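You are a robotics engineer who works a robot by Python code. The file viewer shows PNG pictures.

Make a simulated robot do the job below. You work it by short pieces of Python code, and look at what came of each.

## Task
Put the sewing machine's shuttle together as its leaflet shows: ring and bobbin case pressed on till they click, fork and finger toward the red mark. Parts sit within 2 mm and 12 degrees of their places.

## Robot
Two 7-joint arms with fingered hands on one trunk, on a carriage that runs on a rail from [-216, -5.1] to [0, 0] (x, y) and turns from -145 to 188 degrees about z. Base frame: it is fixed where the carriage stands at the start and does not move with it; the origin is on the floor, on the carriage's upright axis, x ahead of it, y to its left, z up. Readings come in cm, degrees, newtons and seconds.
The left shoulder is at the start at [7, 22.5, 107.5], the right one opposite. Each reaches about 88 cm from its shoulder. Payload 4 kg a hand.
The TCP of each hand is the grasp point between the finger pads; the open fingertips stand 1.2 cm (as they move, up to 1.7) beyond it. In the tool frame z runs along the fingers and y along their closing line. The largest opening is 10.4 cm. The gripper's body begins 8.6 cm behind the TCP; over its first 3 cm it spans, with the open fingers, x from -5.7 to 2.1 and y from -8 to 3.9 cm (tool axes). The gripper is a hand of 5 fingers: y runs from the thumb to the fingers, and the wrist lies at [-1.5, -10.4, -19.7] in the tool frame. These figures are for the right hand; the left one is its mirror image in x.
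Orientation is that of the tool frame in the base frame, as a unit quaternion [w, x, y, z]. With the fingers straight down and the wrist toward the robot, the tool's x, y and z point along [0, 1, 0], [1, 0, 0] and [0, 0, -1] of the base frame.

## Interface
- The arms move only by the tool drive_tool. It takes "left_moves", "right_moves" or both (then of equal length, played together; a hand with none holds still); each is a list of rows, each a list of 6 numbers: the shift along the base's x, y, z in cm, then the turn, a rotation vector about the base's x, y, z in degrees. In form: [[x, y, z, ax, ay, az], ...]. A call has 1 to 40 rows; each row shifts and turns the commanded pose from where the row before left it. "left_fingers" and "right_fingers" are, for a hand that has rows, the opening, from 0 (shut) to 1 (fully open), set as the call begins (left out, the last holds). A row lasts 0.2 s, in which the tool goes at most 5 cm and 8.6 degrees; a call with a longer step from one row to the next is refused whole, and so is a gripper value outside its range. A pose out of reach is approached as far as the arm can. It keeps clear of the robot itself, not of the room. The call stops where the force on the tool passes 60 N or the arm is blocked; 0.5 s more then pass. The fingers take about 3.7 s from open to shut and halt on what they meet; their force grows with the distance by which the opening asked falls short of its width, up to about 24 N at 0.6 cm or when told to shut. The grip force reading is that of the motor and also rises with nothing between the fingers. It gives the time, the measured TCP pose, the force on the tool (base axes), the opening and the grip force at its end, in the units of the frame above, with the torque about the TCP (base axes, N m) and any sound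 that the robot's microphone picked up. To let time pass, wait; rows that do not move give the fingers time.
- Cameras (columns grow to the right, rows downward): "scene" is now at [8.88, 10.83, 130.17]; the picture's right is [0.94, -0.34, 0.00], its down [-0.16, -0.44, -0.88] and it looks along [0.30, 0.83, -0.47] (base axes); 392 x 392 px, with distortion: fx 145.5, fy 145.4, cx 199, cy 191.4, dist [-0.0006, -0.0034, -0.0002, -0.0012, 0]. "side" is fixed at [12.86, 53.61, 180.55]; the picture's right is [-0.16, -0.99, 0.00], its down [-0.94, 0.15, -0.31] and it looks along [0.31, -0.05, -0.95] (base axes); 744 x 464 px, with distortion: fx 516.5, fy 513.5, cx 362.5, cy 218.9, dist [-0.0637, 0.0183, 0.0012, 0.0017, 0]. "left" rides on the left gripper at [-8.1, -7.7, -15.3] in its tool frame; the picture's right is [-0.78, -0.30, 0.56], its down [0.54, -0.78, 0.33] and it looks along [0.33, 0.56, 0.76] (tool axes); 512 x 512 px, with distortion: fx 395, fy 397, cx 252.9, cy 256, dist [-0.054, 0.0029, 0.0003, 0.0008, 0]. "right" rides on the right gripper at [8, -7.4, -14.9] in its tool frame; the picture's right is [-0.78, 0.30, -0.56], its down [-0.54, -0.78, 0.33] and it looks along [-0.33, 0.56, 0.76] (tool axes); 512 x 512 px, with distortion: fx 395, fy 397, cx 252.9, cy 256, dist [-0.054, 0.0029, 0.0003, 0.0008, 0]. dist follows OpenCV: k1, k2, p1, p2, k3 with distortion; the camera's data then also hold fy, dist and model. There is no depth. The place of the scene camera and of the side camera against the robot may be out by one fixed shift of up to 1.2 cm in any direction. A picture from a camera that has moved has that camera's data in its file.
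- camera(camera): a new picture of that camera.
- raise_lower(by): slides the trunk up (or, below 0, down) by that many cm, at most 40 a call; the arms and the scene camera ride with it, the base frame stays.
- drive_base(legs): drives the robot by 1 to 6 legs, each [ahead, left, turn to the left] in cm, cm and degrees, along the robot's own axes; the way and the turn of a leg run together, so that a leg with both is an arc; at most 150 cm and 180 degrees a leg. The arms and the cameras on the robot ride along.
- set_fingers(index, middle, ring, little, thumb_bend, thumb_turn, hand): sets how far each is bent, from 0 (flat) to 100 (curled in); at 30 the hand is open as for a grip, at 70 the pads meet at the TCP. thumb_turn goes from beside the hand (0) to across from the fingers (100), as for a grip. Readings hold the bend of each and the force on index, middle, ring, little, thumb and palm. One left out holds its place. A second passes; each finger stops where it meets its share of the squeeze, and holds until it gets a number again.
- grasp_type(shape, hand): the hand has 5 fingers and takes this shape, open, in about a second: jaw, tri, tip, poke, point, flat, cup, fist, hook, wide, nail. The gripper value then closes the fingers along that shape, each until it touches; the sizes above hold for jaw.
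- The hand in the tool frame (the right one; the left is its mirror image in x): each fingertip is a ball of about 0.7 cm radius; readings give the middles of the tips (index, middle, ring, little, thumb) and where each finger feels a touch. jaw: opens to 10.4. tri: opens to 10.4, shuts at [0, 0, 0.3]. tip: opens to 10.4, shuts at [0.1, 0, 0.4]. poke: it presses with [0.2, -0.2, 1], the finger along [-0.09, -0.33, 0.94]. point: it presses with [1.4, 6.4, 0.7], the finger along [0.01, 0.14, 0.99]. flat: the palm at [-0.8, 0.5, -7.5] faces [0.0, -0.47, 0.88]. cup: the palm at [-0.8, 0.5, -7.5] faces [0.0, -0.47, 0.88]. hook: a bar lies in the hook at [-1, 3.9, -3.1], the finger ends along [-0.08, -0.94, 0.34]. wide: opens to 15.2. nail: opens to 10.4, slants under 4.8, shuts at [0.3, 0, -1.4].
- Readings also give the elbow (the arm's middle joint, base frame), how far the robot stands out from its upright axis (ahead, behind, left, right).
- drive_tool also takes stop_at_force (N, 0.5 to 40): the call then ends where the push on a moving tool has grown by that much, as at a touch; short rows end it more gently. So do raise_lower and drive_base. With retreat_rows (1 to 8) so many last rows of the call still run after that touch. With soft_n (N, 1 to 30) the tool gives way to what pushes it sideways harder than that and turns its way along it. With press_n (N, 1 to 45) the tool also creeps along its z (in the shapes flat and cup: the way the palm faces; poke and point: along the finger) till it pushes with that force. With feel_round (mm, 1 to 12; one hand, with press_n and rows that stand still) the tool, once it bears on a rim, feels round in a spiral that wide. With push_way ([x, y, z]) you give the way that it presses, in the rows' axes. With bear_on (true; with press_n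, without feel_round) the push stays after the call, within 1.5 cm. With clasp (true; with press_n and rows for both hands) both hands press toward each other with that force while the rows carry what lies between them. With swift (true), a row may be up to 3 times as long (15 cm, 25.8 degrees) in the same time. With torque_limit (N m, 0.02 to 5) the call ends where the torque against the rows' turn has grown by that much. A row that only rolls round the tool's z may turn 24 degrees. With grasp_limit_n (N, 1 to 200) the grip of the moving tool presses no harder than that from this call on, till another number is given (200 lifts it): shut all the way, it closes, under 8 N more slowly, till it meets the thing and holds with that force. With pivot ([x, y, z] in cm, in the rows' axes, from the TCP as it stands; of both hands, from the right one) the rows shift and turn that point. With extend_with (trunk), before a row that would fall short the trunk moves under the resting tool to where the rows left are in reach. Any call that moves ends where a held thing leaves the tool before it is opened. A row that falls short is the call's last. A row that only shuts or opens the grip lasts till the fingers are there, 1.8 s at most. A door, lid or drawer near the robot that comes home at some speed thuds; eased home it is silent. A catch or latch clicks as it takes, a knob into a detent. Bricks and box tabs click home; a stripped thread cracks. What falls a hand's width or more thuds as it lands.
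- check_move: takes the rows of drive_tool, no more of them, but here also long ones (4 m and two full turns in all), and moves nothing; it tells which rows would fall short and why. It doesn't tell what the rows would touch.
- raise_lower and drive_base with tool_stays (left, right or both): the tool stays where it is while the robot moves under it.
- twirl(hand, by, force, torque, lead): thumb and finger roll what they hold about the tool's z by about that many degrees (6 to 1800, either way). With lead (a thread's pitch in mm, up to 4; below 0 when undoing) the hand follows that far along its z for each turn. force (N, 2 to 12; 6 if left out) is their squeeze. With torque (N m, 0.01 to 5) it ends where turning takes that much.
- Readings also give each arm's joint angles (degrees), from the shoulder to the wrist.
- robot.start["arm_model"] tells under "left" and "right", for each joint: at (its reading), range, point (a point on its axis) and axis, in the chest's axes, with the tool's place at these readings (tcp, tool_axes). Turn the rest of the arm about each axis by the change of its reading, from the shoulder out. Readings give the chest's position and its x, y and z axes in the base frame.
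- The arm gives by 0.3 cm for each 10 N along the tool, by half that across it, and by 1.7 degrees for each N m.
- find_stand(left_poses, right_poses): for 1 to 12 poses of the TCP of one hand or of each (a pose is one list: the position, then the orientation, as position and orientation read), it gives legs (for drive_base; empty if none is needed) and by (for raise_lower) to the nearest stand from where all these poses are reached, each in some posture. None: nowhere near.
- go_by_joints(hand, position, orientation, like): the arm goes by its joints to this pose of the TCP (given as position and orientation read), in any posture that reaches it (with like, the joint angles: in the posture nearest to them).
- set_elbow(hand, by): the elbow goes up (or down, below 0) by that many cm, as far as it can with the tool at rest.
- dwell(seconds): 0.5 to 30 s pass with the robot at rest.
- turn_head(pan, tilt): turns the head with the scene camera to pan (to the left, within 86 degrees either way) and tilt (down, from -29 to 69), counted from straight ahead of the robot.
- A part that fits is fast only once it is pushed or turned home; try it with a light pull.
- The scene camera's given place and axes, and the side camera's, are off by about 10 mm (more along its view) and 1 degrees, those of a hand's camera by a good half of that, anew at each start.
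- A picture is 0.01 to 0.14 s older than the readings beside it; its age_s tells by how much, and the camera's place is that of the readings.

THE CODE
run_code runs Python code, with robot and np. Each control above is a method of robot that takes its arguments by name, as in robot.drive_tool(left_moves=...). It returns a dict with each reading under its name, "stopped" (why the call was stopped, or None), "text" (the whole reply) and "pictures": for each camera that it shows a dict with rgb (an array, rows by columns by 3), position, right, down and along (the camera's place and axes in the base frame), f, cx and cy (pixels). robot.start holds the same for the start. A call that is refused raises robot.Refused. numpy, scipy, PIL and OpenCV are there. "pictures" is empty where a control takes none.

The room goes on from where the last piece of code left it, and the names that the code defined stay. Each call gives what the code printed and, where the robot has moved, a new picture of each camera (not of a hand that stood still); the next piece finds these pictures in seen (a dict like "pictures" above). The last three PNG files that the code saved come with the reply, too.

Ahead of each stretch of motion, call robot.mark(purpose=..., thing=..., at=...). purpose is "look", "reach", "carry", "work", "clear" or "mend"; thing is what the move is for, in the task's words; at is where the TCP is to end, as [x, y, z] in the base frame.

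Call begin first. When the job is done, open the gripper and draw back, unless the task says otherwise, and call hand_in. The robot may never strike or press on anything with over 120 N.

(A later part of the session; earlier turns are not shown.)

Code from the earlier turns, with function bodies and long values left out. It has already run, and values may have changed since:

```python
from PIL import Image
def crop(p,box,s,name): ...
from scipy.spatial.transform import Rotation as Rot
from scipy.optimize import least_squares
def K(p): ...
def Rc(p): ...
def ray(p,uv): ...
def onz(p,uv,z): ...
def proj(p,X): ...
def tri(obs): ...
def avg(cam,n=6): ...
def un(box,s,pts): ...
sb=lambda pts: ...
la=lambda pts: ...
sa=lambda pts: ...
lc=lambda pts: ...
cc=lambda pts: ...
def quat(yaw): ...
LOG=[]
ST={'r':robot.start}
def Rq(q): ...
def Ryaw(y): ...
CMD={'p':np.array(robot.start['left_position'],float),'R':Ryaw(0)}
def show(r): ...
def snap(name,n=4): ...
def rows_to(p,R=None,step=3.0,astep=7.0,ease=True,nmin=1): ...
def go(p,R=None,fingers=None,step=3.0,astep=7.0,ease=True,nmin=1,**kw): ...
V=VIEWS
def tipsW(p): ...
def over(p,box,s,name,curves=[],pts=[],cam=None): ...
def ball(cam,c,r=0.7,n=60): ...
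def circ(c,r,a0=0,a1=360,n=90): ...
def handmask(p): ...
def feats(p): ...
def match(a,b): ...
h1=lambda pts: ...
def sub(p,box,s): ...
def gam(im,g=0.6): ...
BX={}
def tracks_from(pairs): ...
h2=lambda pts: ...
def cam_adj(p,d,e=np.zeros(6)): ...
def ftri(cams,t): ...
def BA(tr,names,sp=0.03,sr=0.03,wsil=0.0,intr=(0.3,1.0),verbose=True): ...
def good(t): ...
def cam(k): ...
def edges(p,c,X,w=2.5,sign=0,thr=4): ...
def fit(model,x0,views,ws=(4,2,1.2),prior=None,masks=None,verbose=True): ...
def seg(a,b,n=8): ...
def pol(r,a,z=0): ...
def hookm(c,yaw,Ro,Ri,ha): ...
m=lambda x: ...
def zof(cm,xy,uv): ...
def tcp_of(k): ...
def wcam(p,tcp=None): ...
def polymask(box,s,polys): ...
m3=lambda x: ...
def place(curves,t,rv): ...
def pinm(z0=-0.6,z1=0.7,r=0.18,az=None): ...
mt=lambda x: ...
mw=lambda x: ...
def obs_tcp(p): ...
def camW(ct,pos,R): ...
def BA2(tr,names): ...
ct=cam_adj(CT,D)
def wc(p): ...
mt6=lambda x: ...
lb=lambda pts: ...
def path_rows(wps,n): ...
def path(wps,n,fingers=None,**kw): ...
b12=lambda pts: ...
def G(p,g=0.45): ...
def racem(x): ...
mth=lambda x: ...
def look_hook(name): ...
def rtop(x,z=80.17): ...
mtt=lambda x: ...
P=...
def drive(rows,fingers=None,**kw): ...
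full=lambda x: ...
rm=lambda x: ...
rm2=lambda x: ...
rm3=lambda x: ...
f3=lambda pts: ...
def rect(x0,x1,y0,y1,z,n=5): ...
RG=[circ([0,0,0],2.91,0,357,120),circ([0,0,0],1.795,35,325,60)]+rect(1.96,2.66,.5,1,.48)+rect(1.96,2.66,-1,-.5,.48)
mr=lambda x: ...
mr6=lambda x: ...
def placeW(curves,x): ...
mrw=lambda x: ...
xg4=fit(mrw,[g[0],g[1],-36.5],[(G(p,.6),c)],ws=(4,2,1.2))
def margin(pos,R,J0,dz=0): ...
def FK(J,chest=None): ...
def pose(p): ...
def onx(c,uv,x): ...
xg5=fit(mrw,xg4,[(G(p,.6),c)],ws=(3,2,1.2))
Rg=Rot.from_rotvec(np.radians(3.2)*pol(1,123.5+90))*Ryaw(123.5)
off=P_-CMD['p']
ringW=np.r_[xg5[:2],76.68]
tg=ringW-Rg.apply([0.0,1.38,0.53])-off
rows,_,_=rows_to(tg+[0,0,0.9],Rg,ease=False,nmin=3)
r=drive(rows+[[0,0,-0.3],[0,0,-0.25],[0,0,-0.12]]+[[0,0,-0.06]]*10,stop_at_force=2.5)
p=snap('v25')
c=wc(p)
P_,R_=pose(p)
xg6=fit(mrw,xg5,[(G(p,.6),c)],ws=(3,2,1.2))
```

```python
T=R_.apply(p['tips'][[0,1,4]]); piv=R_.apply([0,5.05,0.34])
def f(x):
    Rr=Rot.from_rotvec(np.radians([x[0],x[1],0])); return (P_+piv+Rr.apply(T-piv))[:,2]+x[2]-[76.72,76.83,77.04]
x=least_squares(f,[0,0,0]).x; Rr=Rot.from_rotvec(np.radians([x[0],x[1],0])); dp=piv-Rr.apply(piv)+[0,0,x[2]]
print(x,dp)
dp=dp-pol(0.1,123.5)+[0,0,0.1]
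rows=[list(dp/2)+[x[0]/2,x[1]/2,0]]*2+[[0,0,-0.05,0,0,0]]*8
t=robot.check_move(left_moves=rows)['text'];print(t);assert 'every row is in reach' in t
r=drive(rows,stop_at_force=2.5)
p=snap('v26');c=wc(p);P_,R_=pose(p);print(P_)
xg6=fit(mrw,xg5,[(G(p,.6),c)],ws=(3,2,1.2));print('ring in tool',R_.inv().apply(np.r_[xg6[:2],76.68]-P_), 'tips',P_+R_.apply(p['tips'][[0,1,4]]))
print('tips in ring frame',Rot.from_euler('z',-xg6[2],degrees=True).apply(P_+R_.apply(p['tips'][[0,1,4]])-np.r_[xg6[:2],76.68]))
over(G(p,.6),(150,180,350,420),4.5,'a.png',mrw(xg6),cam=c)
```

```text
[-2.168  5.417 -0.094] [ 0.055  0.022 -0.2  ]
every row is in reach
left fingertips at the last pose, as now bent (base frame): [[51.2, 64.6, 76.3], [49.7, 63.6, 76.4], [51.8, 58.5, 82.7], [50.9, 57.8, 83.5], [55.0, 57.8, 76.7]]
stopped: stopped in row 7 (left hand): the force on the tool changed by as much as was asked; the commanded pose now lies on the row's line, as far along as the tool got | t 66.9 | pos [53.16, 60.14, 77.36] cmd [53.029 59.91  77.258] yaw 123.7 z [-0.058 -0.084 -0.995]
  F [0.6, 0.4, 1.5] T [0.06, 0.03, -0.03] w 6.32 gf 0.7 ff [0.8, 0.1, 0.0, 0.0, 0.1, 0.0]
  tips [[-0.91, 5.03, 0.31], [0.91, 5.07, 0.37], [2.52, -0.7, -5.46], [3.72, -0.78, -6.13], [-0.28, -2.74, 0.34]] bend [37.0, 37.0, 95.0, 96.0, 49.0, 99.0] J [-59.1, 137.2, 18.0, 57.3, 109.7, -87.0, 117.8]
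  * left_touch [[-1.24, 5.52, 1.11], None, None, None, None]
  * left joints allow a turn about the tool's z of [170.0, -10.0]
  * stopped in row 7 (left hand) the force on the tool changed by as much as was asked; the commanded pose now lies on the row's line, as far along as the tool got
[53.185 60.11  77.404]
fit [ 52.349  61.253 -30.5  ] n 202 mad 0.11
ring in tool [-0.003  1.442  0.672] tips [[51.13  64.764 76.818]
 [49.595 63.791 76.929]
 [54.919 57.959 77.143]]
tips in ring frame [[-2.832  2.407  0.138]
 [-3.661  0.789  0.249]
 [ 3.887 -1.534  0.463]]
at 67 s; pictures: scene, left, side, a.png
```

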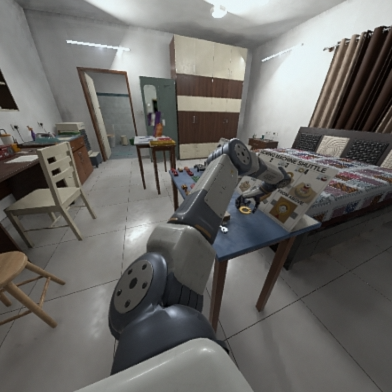

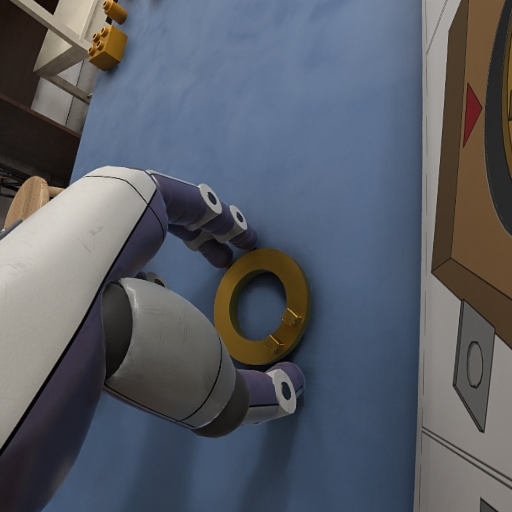

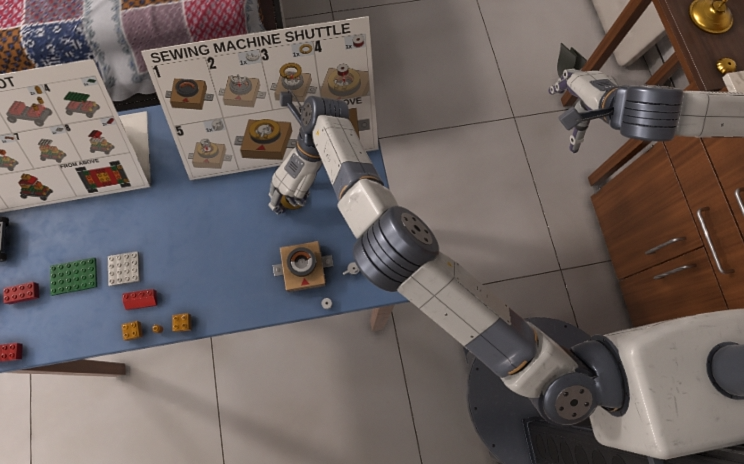

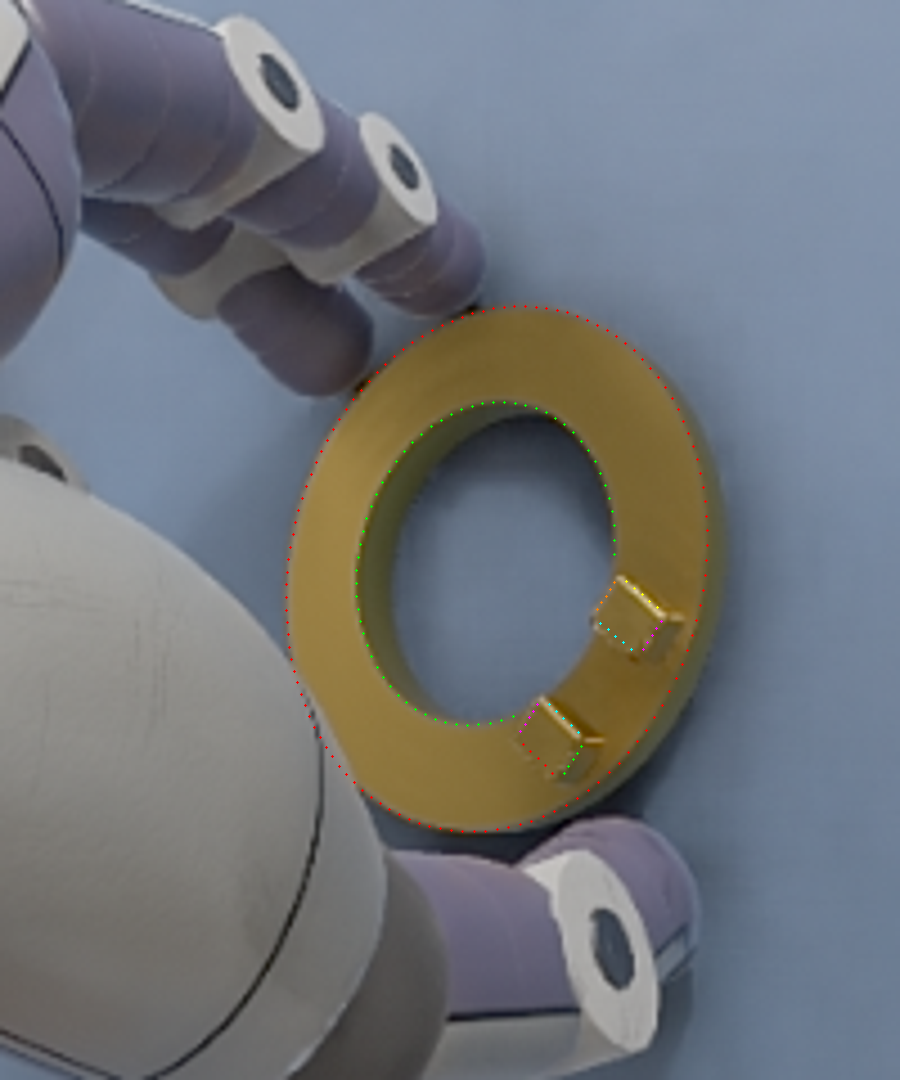

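```python
T=R_.apply(p['tips'][[0,1,4]]); piv=R_.apply([0,5.05,0.34])
def f(x):
    Rr=Rot.from_rotvec(np.radians([x[0],x[1],0])); return (P_+piv+Rr.apply(T-piv))[:,2]+x[2]-[76.62,76.62,76.88]
x=least_squares(f,[0,0,0]).x; Rr=Rot.from_rotvec(np.radians([x[0],x[1],0])); dp=piv-Rr.apply(piv)+[0,0,x[2]]
print(x,dp)
dxy=dp*[1,1,0]-pol(0.12,123.5)
rows=[list(dxy)+[x[0],x[1],0],[0,0,dp[2]/2,0,0,0],[0,0,dp[2]/2,0,0,0]]
r=drive(rows)
r=robot.set_fingers(thumb_bend=72,hand='left');show(r)
r=robot.dwell(seconds=0.6);show(r)
p=snap('v27');c=wc(p);P_,R_=pose(p);print(P_)
mrw6=lambda x:placeW(RG,x)
xg7=fit(mrw6,[*xg6[:2],76.68,xg6[2],0,0],[(G(p,.6),c)],ws=(5,3,2,1.2));print('ring in tool',R_.inv().apply(xg7[:3]-P_))
print('tips in ring frame',Rot.from_euler('z',-xg7[3],degrees=True).apply(P_+R_.apply(p['tips'][[0,1,4]])-xg7[:3]))
over(G(p,.6),(150,180,350,420),4.5,'a.png',mrw6(xg7),cam=c)
```

```text
[ 2.117 -2.818 -0.253] [-0.026 -0.019 -0.27 ]
stopped: None | t 67.8 | pos [53.33, 59.79, 77.36] cmd [53.07  59.791 76.989] yaw 123.7 z [-0.013 -0.041 -0.999]
  F [-0.2, -0.2, 3.1] T [0.1, 0.08, 0.02] w 6.28 gf 1.5 ff [0.1, 2.8, 0.0, 0.1, 0.0, 0.1]
  tips [[-0.91, 5.03, 0.31], [0.92, 5.03, 0.29], [2.52, -0.7, -5.46], [3.72, -0.78, -6.13], [-0.28, -2.74, 0.34]] bend [37.0, 37.0, 95.0, 96.0, 49.0, 99.0] J [-56.7, 136.6, 16.7, 62.0, 107.3, -84.1, 123.0]
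  * left_touch [None, [0.45, 5.17, 1.17], None, None, None]
  * left joints allow a turn about the tool's z of [170.0, -20.0]
stopped: None | t 69.0 | pos [53.34, 59.84, 77.22] cmd [53.07  59.791 76.989] yaw 123.7 z [-0.011 -0.041 -0.999]
  F [1.2, -0.9, 3.3] T [0.1, 0.12, 0.02] w 5.07 gf 5.9 ff [1.8, 5.0, 0.0, 0.0, 5.0, 0.0]
  tips [[-0.89, 5.14, 0.43], [0.94, 5.2, 0.29], [2.52, -0.7, -5.46], [3.72, -0.78, -6.13], [-0.19, -1.33, 0.25]] bend [36.0, 36.0, 95.0, 96.0, 67.0, 100.0] J [-56.8, 136.7, 16.8, 62.1, 107.3, -84.1, 123.0]
  * left_mean force [0.13, -0.41, 3.14]
  * left_touch [[-0.77, 4.71, 0.47], [0.71, 4.94, 0.83], None, None, [-0.04, -0.78, 0.4]]
  * right_mean force [0.18, -0.14, -0.17]
stopped: None | t 69.6 | pos [53.33, 59.84, 77.22] cmd [53.07  59.791 76.989] yaw 123.7 z [-0.013 -0.041 -0.999]
  F [0.6, -0.9, 3.8] T [0.1, 0.1, -0.03] w 5.09 gf 6.1 ff [1.8, 5.0, 0.0, 0.0, 5.1, 0.0]
  tips [[-0.86, 5.14, 0.29], [0.94, 5.2, 0.29], [2.52, -0.7, -5.46], [3.72, -0.78, -6.13], [-0.19, -1.33, 0.25]] bend [36.0, 36.0, 95.0, 96.0, 67.0, 100.0] J [-56.8, 136.7, 16.8, 62.1, 107.3, -84.1, 123.0]
  * left_mean force [0.89, -1.24, 3.72]
  * left_touch [[-0.72, 4.69, 0.48], [0.65, 5.02, 0.84], None, None, [-0.06, -0.81, 0.42]]
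  * right_mean force [-0.02, 0.26, 0.09]
[53.335 59.885 77.233]
fit [ 52.123  61.466  76.574 -33.786   1.026   4.633] n 137 mad 0.29
ring in tool [0.109 2.005 0.609]
tips in ring frame [[-2.528  2.106  0.2  ]
 [-3.273  0.467  0.258]
 [ 3.191 -0.983  0.44 ]]
at 70 s; pictures: scene, left, side, a.png
```

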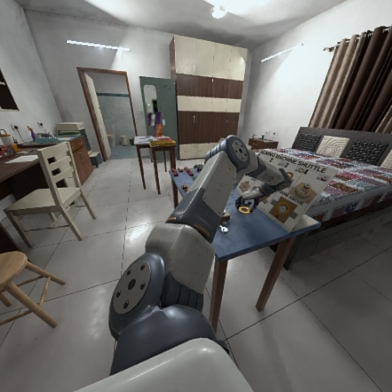

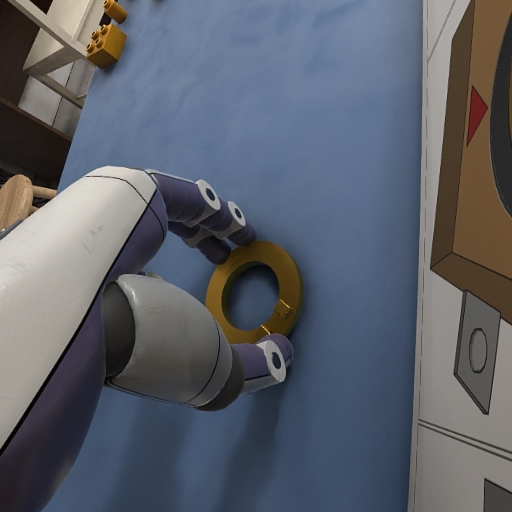

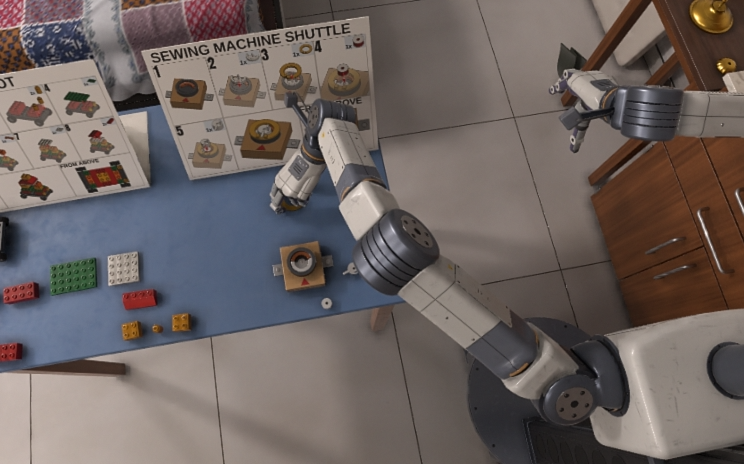

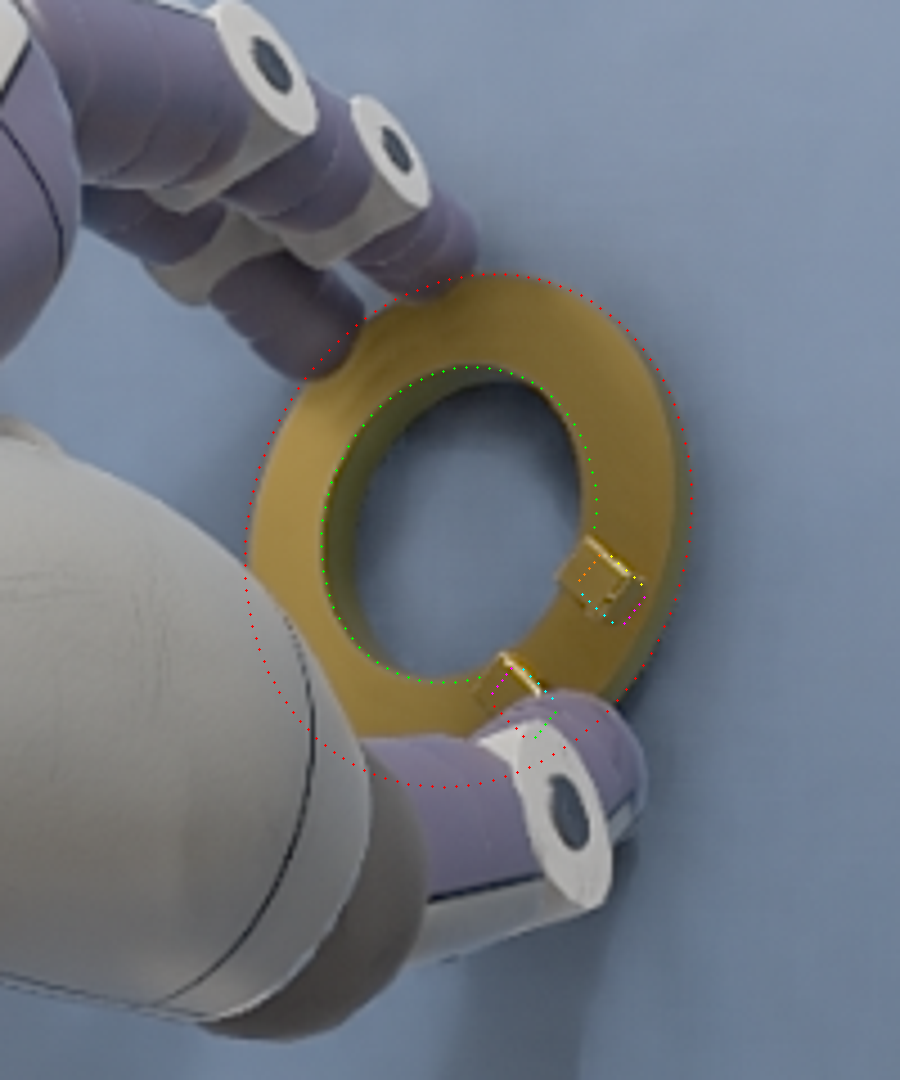

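```python
xg7=fit(mrw,[52.04,61.58,-30.5],[(G(p,.6),c)],ws=(2,1.5,1.2));rt=R_.inv().apply(np.r_[xg7[:2],76.68]-P_);print('ring in tool',rt)
robot.mark(purpose='carry',thing='ring',at=[35.1,61.7,81.1])
r=drive([[0,0,0.1],[0,0,0.15],[0,0,0.2],[0,0,0.25],[0,0,0.25],[0,0,0.15]])
p=snap('v28');c=wc(p);P_,R_=pose(p);print(P_)
xg8=fit(mrw6,[*(P_+R_.apply(rt)),xg7[2],0,0],[(G(p,.6),c)],ws=(2,1.5,1.2));print('ring in tool',R_.inv().apply(xg8[:3]-P_))
over(G(p,.6),(150,180,350,420),4.5,'a.png',mrw6(xg8),cam=c)
```

```text
fit [ 52.091  61.468 -24.487] n 144 mad 0.18
ring in tool [0.139 2.022 0.503]
stopped: None | t 71.2 | pos [53.24, 59.94, 78.26] cmd [53.07  59.791 78.089] yaw 123.5 z [-0.011 -0.045 -0.999]
  F [0.2, 0.6, -0.2] T [-0.02, -0.03, 0.03] w 4.18 gf 1.9 ff [0.1, 2.4, 0.0, 0.0, 2.0, 0.1]
  tips [[-0.91, 4.9, 0.42], [1.0, 5.26, 0.45], [2.52, -0.7, -5.46], [3.72, -0.78, -6.13], [-0.06, -0.72, 0.23]] bend [38.0, 35.0, 95.0, 96.0, 70.0, 100.0] J [-55.4, 136.5, 16.6, 62.3, 107.2, -85.0, 122.4]
  * left_touch [None, [0.48, 5.41, 1.1], None, None, [0.15, -0.17, 0.3]]
  * left joints allow a turn about the tool's z of [180.0, -20.0]
[53.238 59.977 78.236]
fit [ 51.993  61.658  77.786 -24.951  -1.308   0.826] n 84 mad 0.36
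ring in tool [0.097 2.102 0.388]
at 71 s; pictures: scene, left, side, a.png
```

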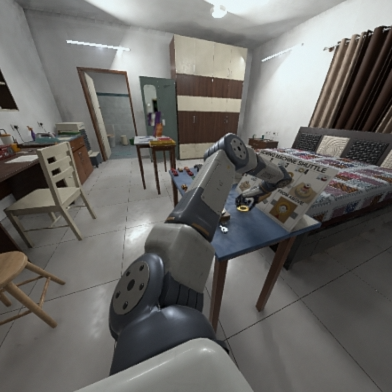

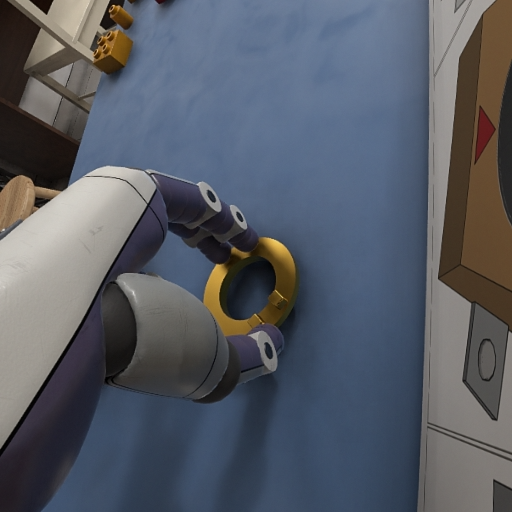

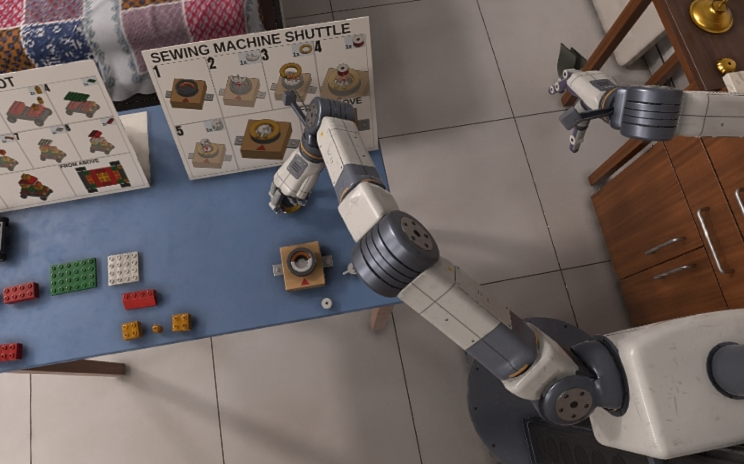

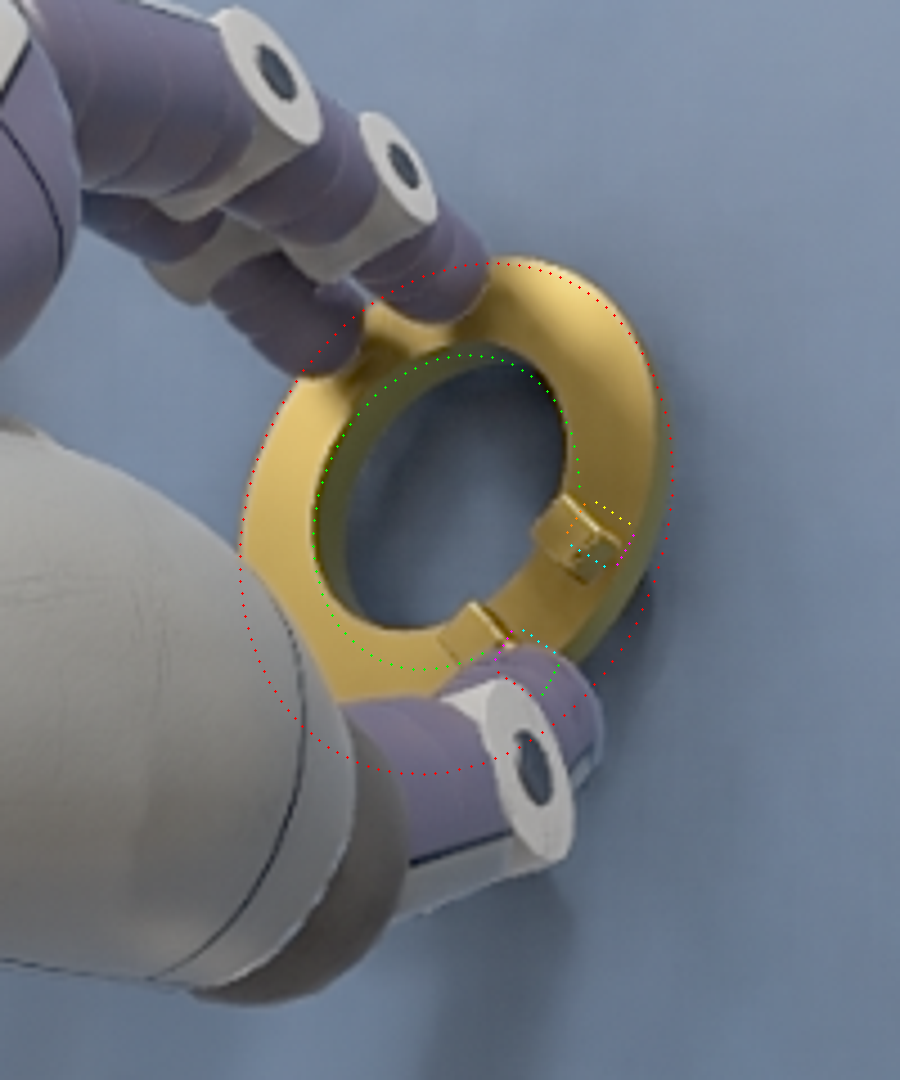

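```python
p=snap('v28',10);c=wc(p)
W=Image.new('RGB',(1600,960))
for i,k in enumerate(['v27','v28']): W.paste(sub(G(V[k],.6),(205,232,305,352),8),(800*i,0))
W.save('a.png')
b28=lambda pts:un((150,180),4.5,pts)
outer=b28([(515,257),(600,292),(645,360),(657,440),(645,530),(615,590),(300,378),(262,440),(241,530)])
inner=b28([(475,342),(540,372),(566,440),(500,590),(400,632),(330,595),(310,510),(340,420),(400,362)])
blk=b28([(567,493),(597,533),(566,566),(533,530),(474,602),(437,636)])
BL=np.array([(1.96,1,.48),(2.66,1,.48),(2.66,.5,.48),(1.96,.5,.48),(1.96,-.5,.48),(1.96,-1,.48)])
def f(x):
    C=placeW([circ([0,0,0],2.91,n=2000),circ([0,0,0],1.795,n=2000),BL],x);o=[]
    for X,u in zip(C[:2],[outer,inner]): o.append(np.linalg.norm(proj(c,X)[None]-u[:,None],axis=2).min(1))
    o.append((proj(c,C[2])-blk).ravel());return np.concatenate(o)
s=least_squares(f,[51.7,61.9,77.4,-25,-5,-5],diff_step=1e-4);print(s.x,np.abs(s.fun).mean())
mk28=polymask((150,180),4.5,[[(200,250),(370,290),(370,360),(330,392),(260,370)],[(340,230),(470,200),(500,270),(470,325),(420,335)],[(100,480),(240,535),(310,610),(350,690),(440,680),(520,635),(600,670),(620,780),(200,900)]])
xg8=fit(mrw6,s.x,[(G(p,.6),c)],ws=(1.5,1.2),masks=[mk28]);print('ring in tool',R_.inv().apply(xg8[:3]-P_))
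def Rof(x): return Rot.from_rotvec(np.radians([x[4],x[5],0]))*Rot.from_euler('z',x[3],degrees=True)
print('tips in ring',Rof(xg8).inv().apply(P_+R_.apply(p['tips'][[0,1,4]])-xg8[:3]))
print('touch in ring',Rof(xg8).inv().apply(P_+R_.apply([t for t in ST['r']['left_touch'] if t])-xg8[:3]))
over(G(p,.6),(150,180,350,420),4.5,'b.png',mrw6(xg8),cam=c)
```

```text
[ 51.543  62.04   77.408 -34.626  -8.347  -0.641] 0.4074992792366641
fit [ 51.491  62.062  77.337 -34.193  -8.26   -1.125] n 146 mad 0.13
ring in tool [0.277 2.73  0.824]
tips in ring [[-1.517  1.886  0.651]
 [-2.576  0.257  0.603]
 [ 3.355 -1.021  0.257]]
touch in ring [[-2.57   0.836 -0.014]
 [ 2.763 -1.004  0.236]]
at 71 s; pictures: a.png, b.png
```

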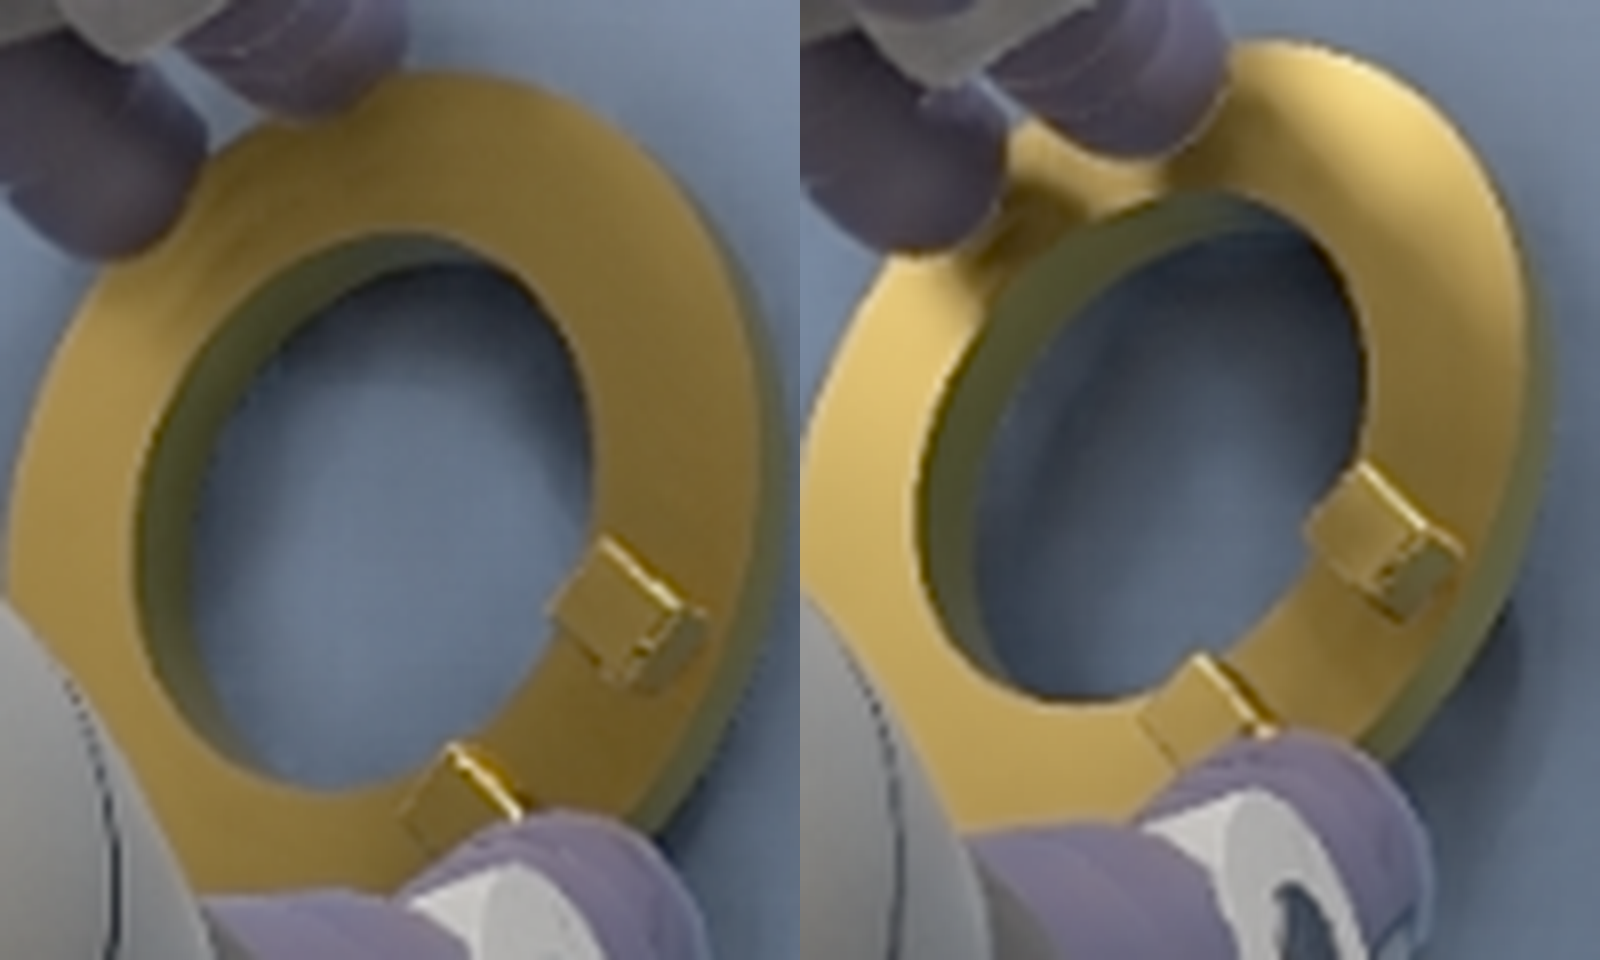

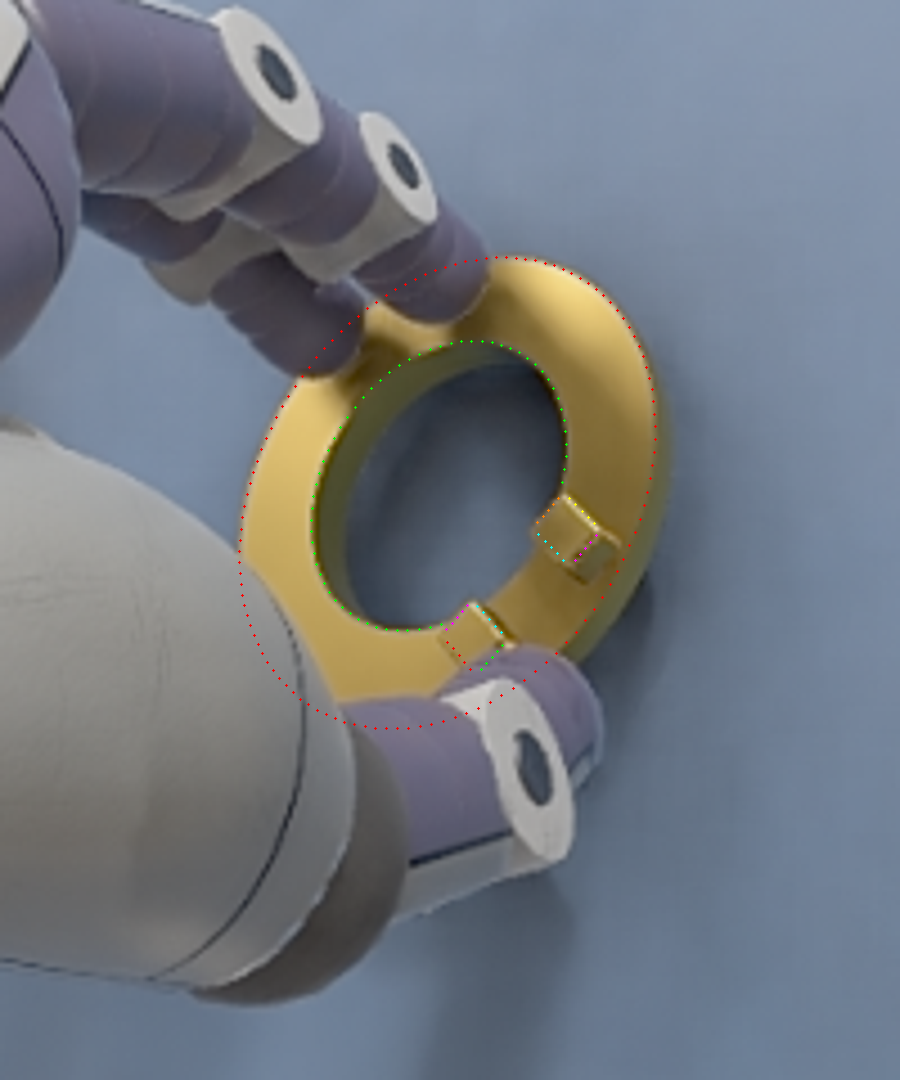

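```python
r=robot.set_fingers(thumb_bend=77,hand='left');show(r)
p=snap('v29',6);c=wc(p);P_,R_=pose(p);print(P_)
mk29=lambda q: mk28(q)&mk28(q+[2,4])&mk28(q+[4,9])
xg9=fit(mrw6,xg8+[-0.05,0.08,0,0,0,0],[(G(p,.6),c)],ws=(3,2,1.5,1.2),masks=[mk29]);print('ring in tool',R_.inv().apply(xg9[:3]-P_))
print('tips in ring',Rof(xg9).inv().apply(P_+R_.apply(p['tips'][[0,1,4]])-xg9[:3]))
if 'left_touch' in r: print('touch in ring',Rof(xg9).inv().apply(P_+R_.apply([t for t in ST['r']['left_touch'] if t])-xg9[:3]))
over(G(p,.6),(180,210,320,370),7,'b.png',mrw6(xg9),cam=c)
```

```text
stopped: None | t 72.1 | pos [53.23, 59.9, 78.3] cmd [53.07  59.791 78.089] yaw 123.6 z [-0.012 -0.043 -0.999]
  F [0.5, -0.7, -0.5] T [0.01, -0.01, 0.01] w 3.31 gf 0.1 ff [0.0, 0.1, 0.1, 0.0, 0.0, 0.0]
  tips [[-0.91, 4.9, 0.42], [0.92, 5.01, 0.36], [2.52, -0.7, -5.46], [3.72, -0.78, -6.13], [-0.17, 0.02, -0.08]] bend [38.0, 37.0, 95.0, 96.0, 76.0, 100.0] J [-55.3, 136.5, 16.6, 62.3, 107.2, -85.0, 122.4]
  * left_mean force [0.29, 0.37, -0.26]
  * right_mean force [-0.06, 0.04, 0.02]
[53.242 59.953 78.297]
fit [ 51.095  61.99   76.65  -31.547  -0.031   0.315] n 111 mad 0.10
ring in tool [0.606 2.932 1.583]
tips in ring [[-1.167  2.247  1.055]
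 [-2.038  0.636  1.164]
 [ 2.94  -0.452  1.732]]
at 72 s; pictures: scene, left, side, b.png
```

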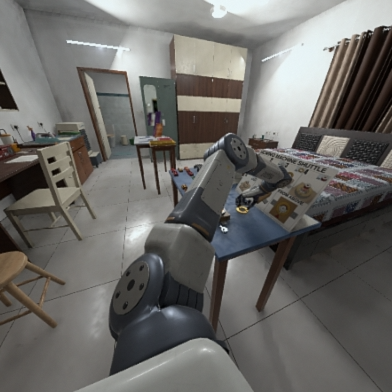

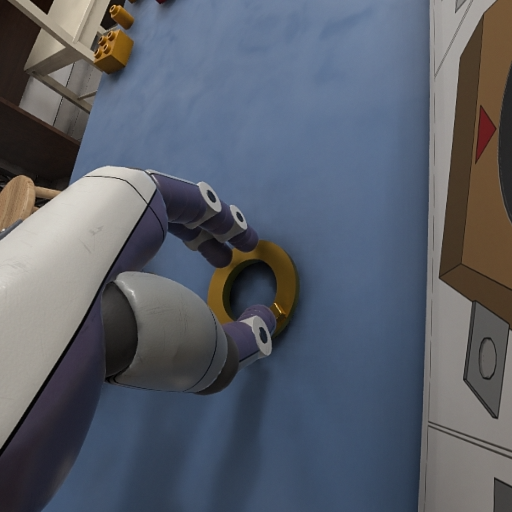

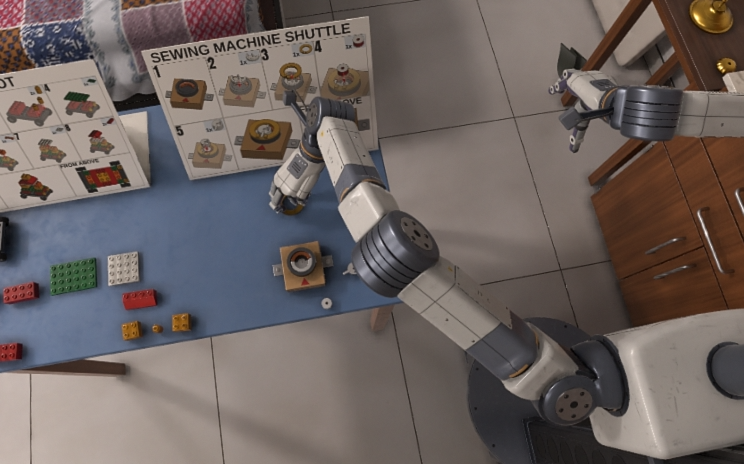

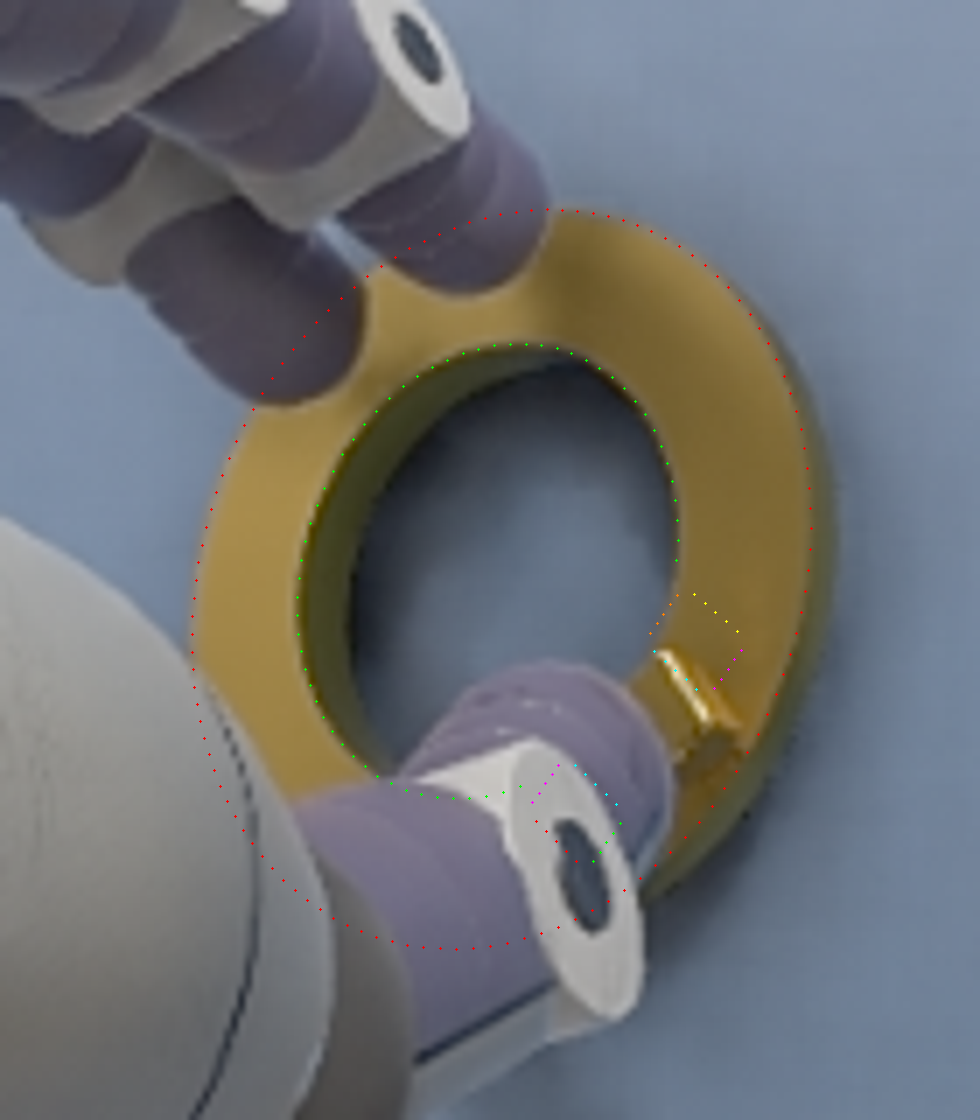

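```python
robot.mark(purpose='mend',thing='ring',at=[51.1,62.0,76.2])
CMD['yaw']=123.5
r=path([(0.4,[52.5,60.3,79.3],121),(1,[50.9,61.9,79.6],115.5)],5)
r=robot.grasp_type(shape='nail',hand='left');show(r)
snap('v30')
r=drive([[0,0,-0.15],[0,0,-0.2],[0,0,-0.2],[0,0,-0.2],[0,0,-0.15],[0,0,0],[0,0,0]],fingers=0.6)
p=snap('v31',6);c=wc(p);P_,R_=pose(p);print(P_)
xg10=fit(mrw,[51.1,62,-44],[(G(p,.6),c)],ws=(3,2,1.2));print('ring in tool',R_.inv().apply(np.r_[xg10[:2],76.68]-P_))
over(G(p,.6),(140,200,360,440),4.5,'a.png',mrw(xg10),cam=c)
```

```text
max step 0.98 2.3
stopped: None | t 73.6 | pos [50.93, 61.95, 79.74] cmd [50.9 61.9 79.6] yaw 115.4 z [ 0.004  0.001 -1.   ]
  F [-0.1, -0.4, -1.2] T [0.04, -0.01, 0.0] w 3.31 gf 0.0 ff [0.0, 0.0, 0.1, 0.1, 0.0, 0.1]
  tips [[-0.91, 4.9, 0.42], [0.89, 5.1, 0.42], [2.52, -0.7, -5.46], [3.72, -0.78, -6.13], [-0.17, 0.02, -0.08]] bend [38.0, 36.0, 95.0, 96.0, 76.0, 100.0] J [-45.8, 132.0, 11.7, 72.7, 98.6, -80.6, 120.5]
  * left joints allow a turn about the tool's z of [180.0, -40.0]
stopped: None | t 74.5 | pos [50.94, 61.93, 79.76] cmd [50.9 61.9 79.6] yaw 115.5 z [ 0.004  0.001 -1.   ]
  F [0.4, 0.6, 0.7] T [-0.02, 0.01, -0.02] w 9.28 gf 0.1 ff [0.0, 0.0, 0.1, 0.0, 0.0, 0.0]
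  tips [[-0.01, 5.5, 0.44], [0.94, -0.34, -4.58], [2.52, -0.7, -5.46], [3.72, -0.78, -6.13], [0.0, -5.81, 0.19]] bend [33.0, 92.0, 95.0, 96.0, 36.0, 98.0] J [-45.8, 132.0, 11.8, 72.6, 98.6, -80.7, 120.5]
stopped: None | t 76.8 | pos [51.02, 62.06, 78.77] cmd [50.9 61.9 78.7] yaw 115.5 z [ 0.004  0.001 -1.   ]
  F [0.5, -0.1, -0.1] T [-0.02, -0.04, -0.01] w 6.26 gf 0.2 ff [0.0, 0.1, 0.0, 0.0, 0.1, 0.0]
  tips [[0.07, 3.75, -0.29], [0.86, -0.36, -4.68], [2.52, -0.7, -5.46], [3.72, -0.78, -6.13], [-0.04, -3.89, -0.39]] bend [49.0, 93.0, 95.0, 96.0, 38.0, 100.0] J [-46.9, 131.9, 11.9, 72.7, 98.5, -79.9, 121.1]
  * left_mean force [0.16, -0.24, 0.02]
  * right_mean force [-0.13, 0.07, 0.29]
  * left joints allow a turn about the tool's z of [180.0, -40.0]
[50.98  62.064 78.817]
fit [ 51.202  61.945 -45.088] n 206 mad 0.27
ring in tool [-0.141 -0.201  2.138]
at 77 s; pictures: scene, left, side, a.png
```

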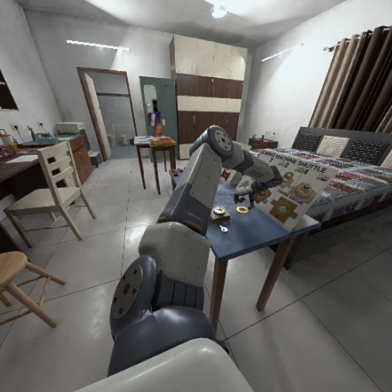

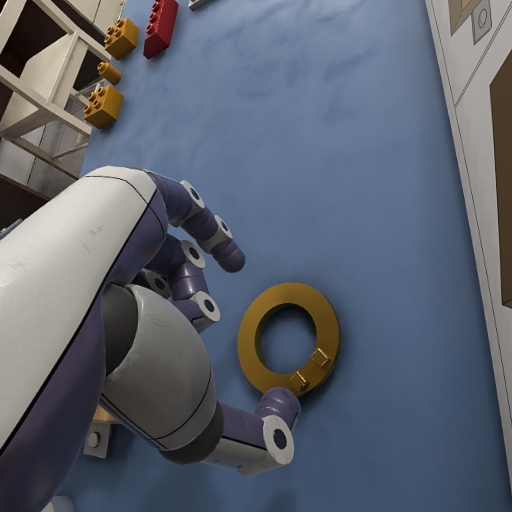

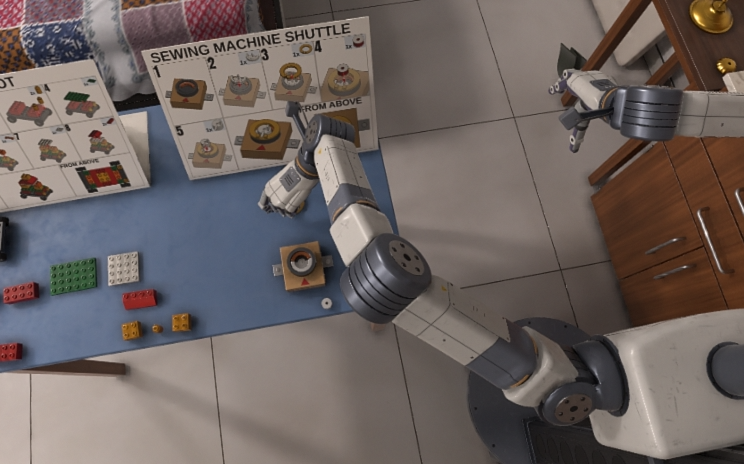

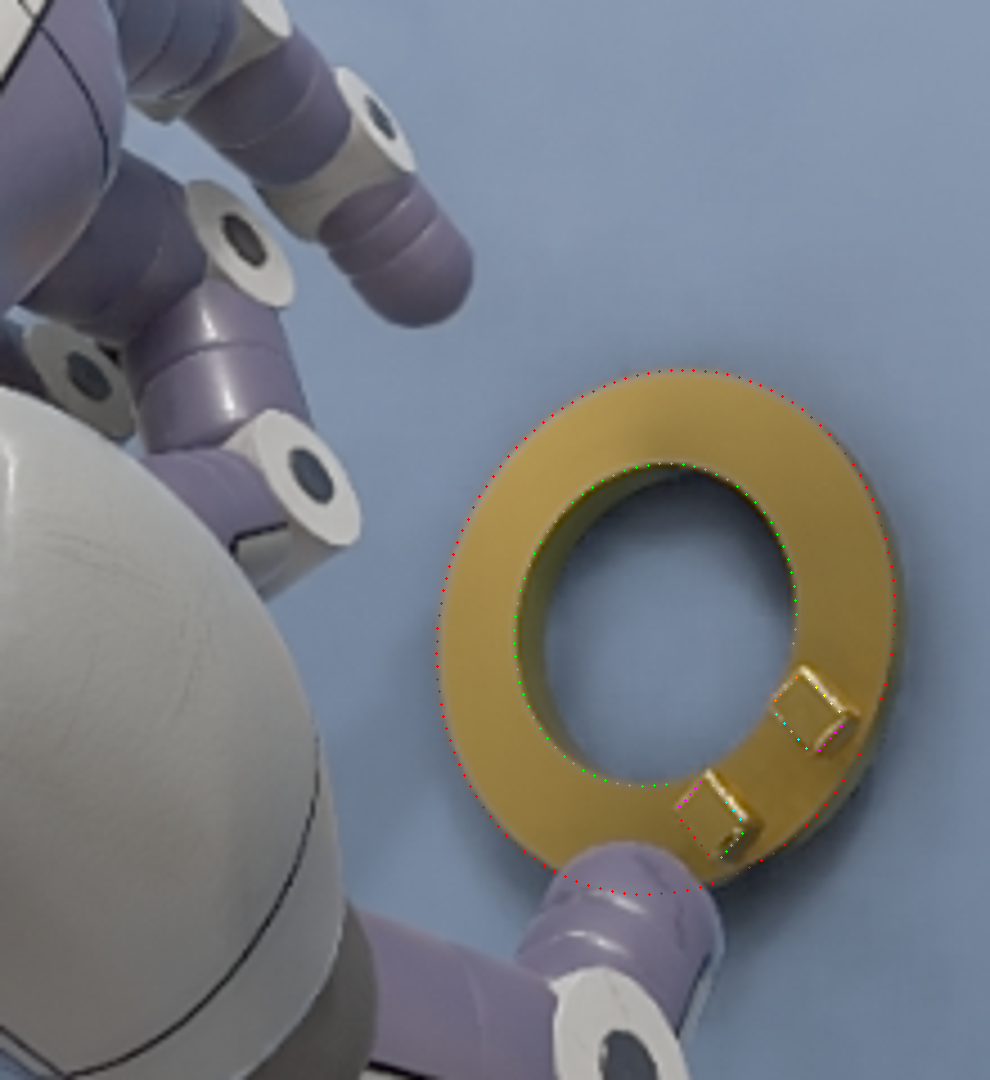

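```python
for t,uv in [(0,(380,118)),(4,(628,1063))]:
    uv=un((140,200),4.5,[uv])[0];tip=p['tips'][t];j=onx(ct,uv,tip[0]-(0.8 if t==0 else 0.95));d=tip-j
    print(t,tip,'joint',j,'len %.2f slant %.0f'%(np.hypot(d[1],d[2]),np.degrees(np.arctan2(-d[1] if t==0 else d[1],d[2]))))
# thumb nail corner in the open hand
for uv in un(BX['v0t',4],8,[(423,858-480),(245,903-480)]):
    print([onx(ct,uv,x)-V['v0t']['tips'][4] for x in (-0.4,-0.5,-0.6)])
print([ (l['clock'],l.get('left_mean force')) for l in LOG if 'left_mean force' in l])
W=Image.new('RGB',(1400,700))
W.paste(gam(sub(P['right'],(185,390,275,480),7.7)),(0,0));W.paste(gam(sub(V['v0t'],(250,400,340,490),7.7)),(700,0));W.save('a.png')
```

```text
0 [ 0.07  3.75 -0.29] joint [-0.73   5.116 -1.308] len 1.70 slant 53
4 [-0.04 -3.89 -0.39] joint [-0.99  -5.32  -3.091] len 3.06 slant 28
[array([-0.4  , -0.884,  0.149]), array([-0.5  , -0.896, -0.067]), array([-0.6  , -0.908, -0.282])]
[array([-0.4  , -0.891, -1.71 ]), array([-0.5  , -0.903, -1.9  ]), array([-0.6  , -0.915, -2.09 ])]
[(11.4, [0.04, 0.4, 0.23]), (25.4, [0.21, 0.07, 0.38]), (38.8, [0.15, -0.12, 0.02]), (47.8, [0.4, -0.13, 1.22]), (60.5, [-0.07, 0.08, 0.03]), (76.8, [0.16, -0.24, 0.02])]
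Traceback (most recent call last):
  File "code57", line 10, in <module>
    W.paste(gam(sub(P['right'],(185,390,275,480),7.7)),(0,0));W.paste(gam(sub(V['v0t'],(250,400,340,490),7.7)),(700,0));W.save('a.png')
                    ~^^^^^^^^^
IndexError: only integers, slices (`:`), ellipsis (`...`), numpy.newaxis (`None`) and integer or boolean arrays are valid indices
at 77 s; pictures: none, as the robot has not moved
```

```python
off=P_-CMD['p']
tg=np.r_[xg10[:2],77.25]-Ryaw(113.7).apply([0.02,-0.03,0])-off
r=path([(1,tg,113.7)],5,fingers=0.56)
p=snap('v32',6);c=wc(p);P_,R_=pose(p);print(P_)
xg11=fit(mrw,xg10,[(G(p,.6),c)],ws=(3,2,1.2));print('ring in tool',R_.inv().apply(np.r_[xg11[:2],76.68]-P_))
def inring(x,P_,R_,pts): return Rof(x).inv().apply(P_+R_.apply(pts)-x[:3])
print(inring(np.r_[xg11[:2],76.68,xg11[2],0,0],P_,R_,p['tips'][[0,4]]))
over(G(p,.6),(140,200,360,460),4,'a.png',mrw(xg11),cam=c)
```

```text
max step 0.47 0.5
stopped: None | t 78.3 | pos [51.23, 61.79, 77.22] cmd [51.129 61.817 77.133] yaw 114.0 z [ 0.  0. -1.]
  F [0.5, -0.1, 0.6] T [-0.02, 0.02, 0.01] w 6.05 gf 5.3 ff [0.0, 0.0, 0.1, 0.0, 0.4, 0.0]
  tips [[0.03, 3.06, -0.56], [0.85, -0.37, -5.17], [2.48, -0.74, -5.92], [3.62, -0.78, -6.53], [-0.08, -3.19, -0.52]] bend [56.0, 95.0, 98.0, 98.0, 40.0, 100.0] J [-48.7, 131.7, 12.2, 73.1, 97.6, -77.7, 121.4]
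  * left_touch [None, None, None, None, [0.06, -2.81, 0.11]]
  * left joints allow a turn about the tool's z of [170.0, -40.0]
[51.194 61.916 77.294]
fit [ 51.082  62.015 -43.592] n 196 mad 0.10
ring in tool [0.062 0.136 0.614]
[[-2.691  1.143  1.174]
 [ 3.13  -1.136  1.134]]
at 78 s; pictures: scene, left, side, a.png
```

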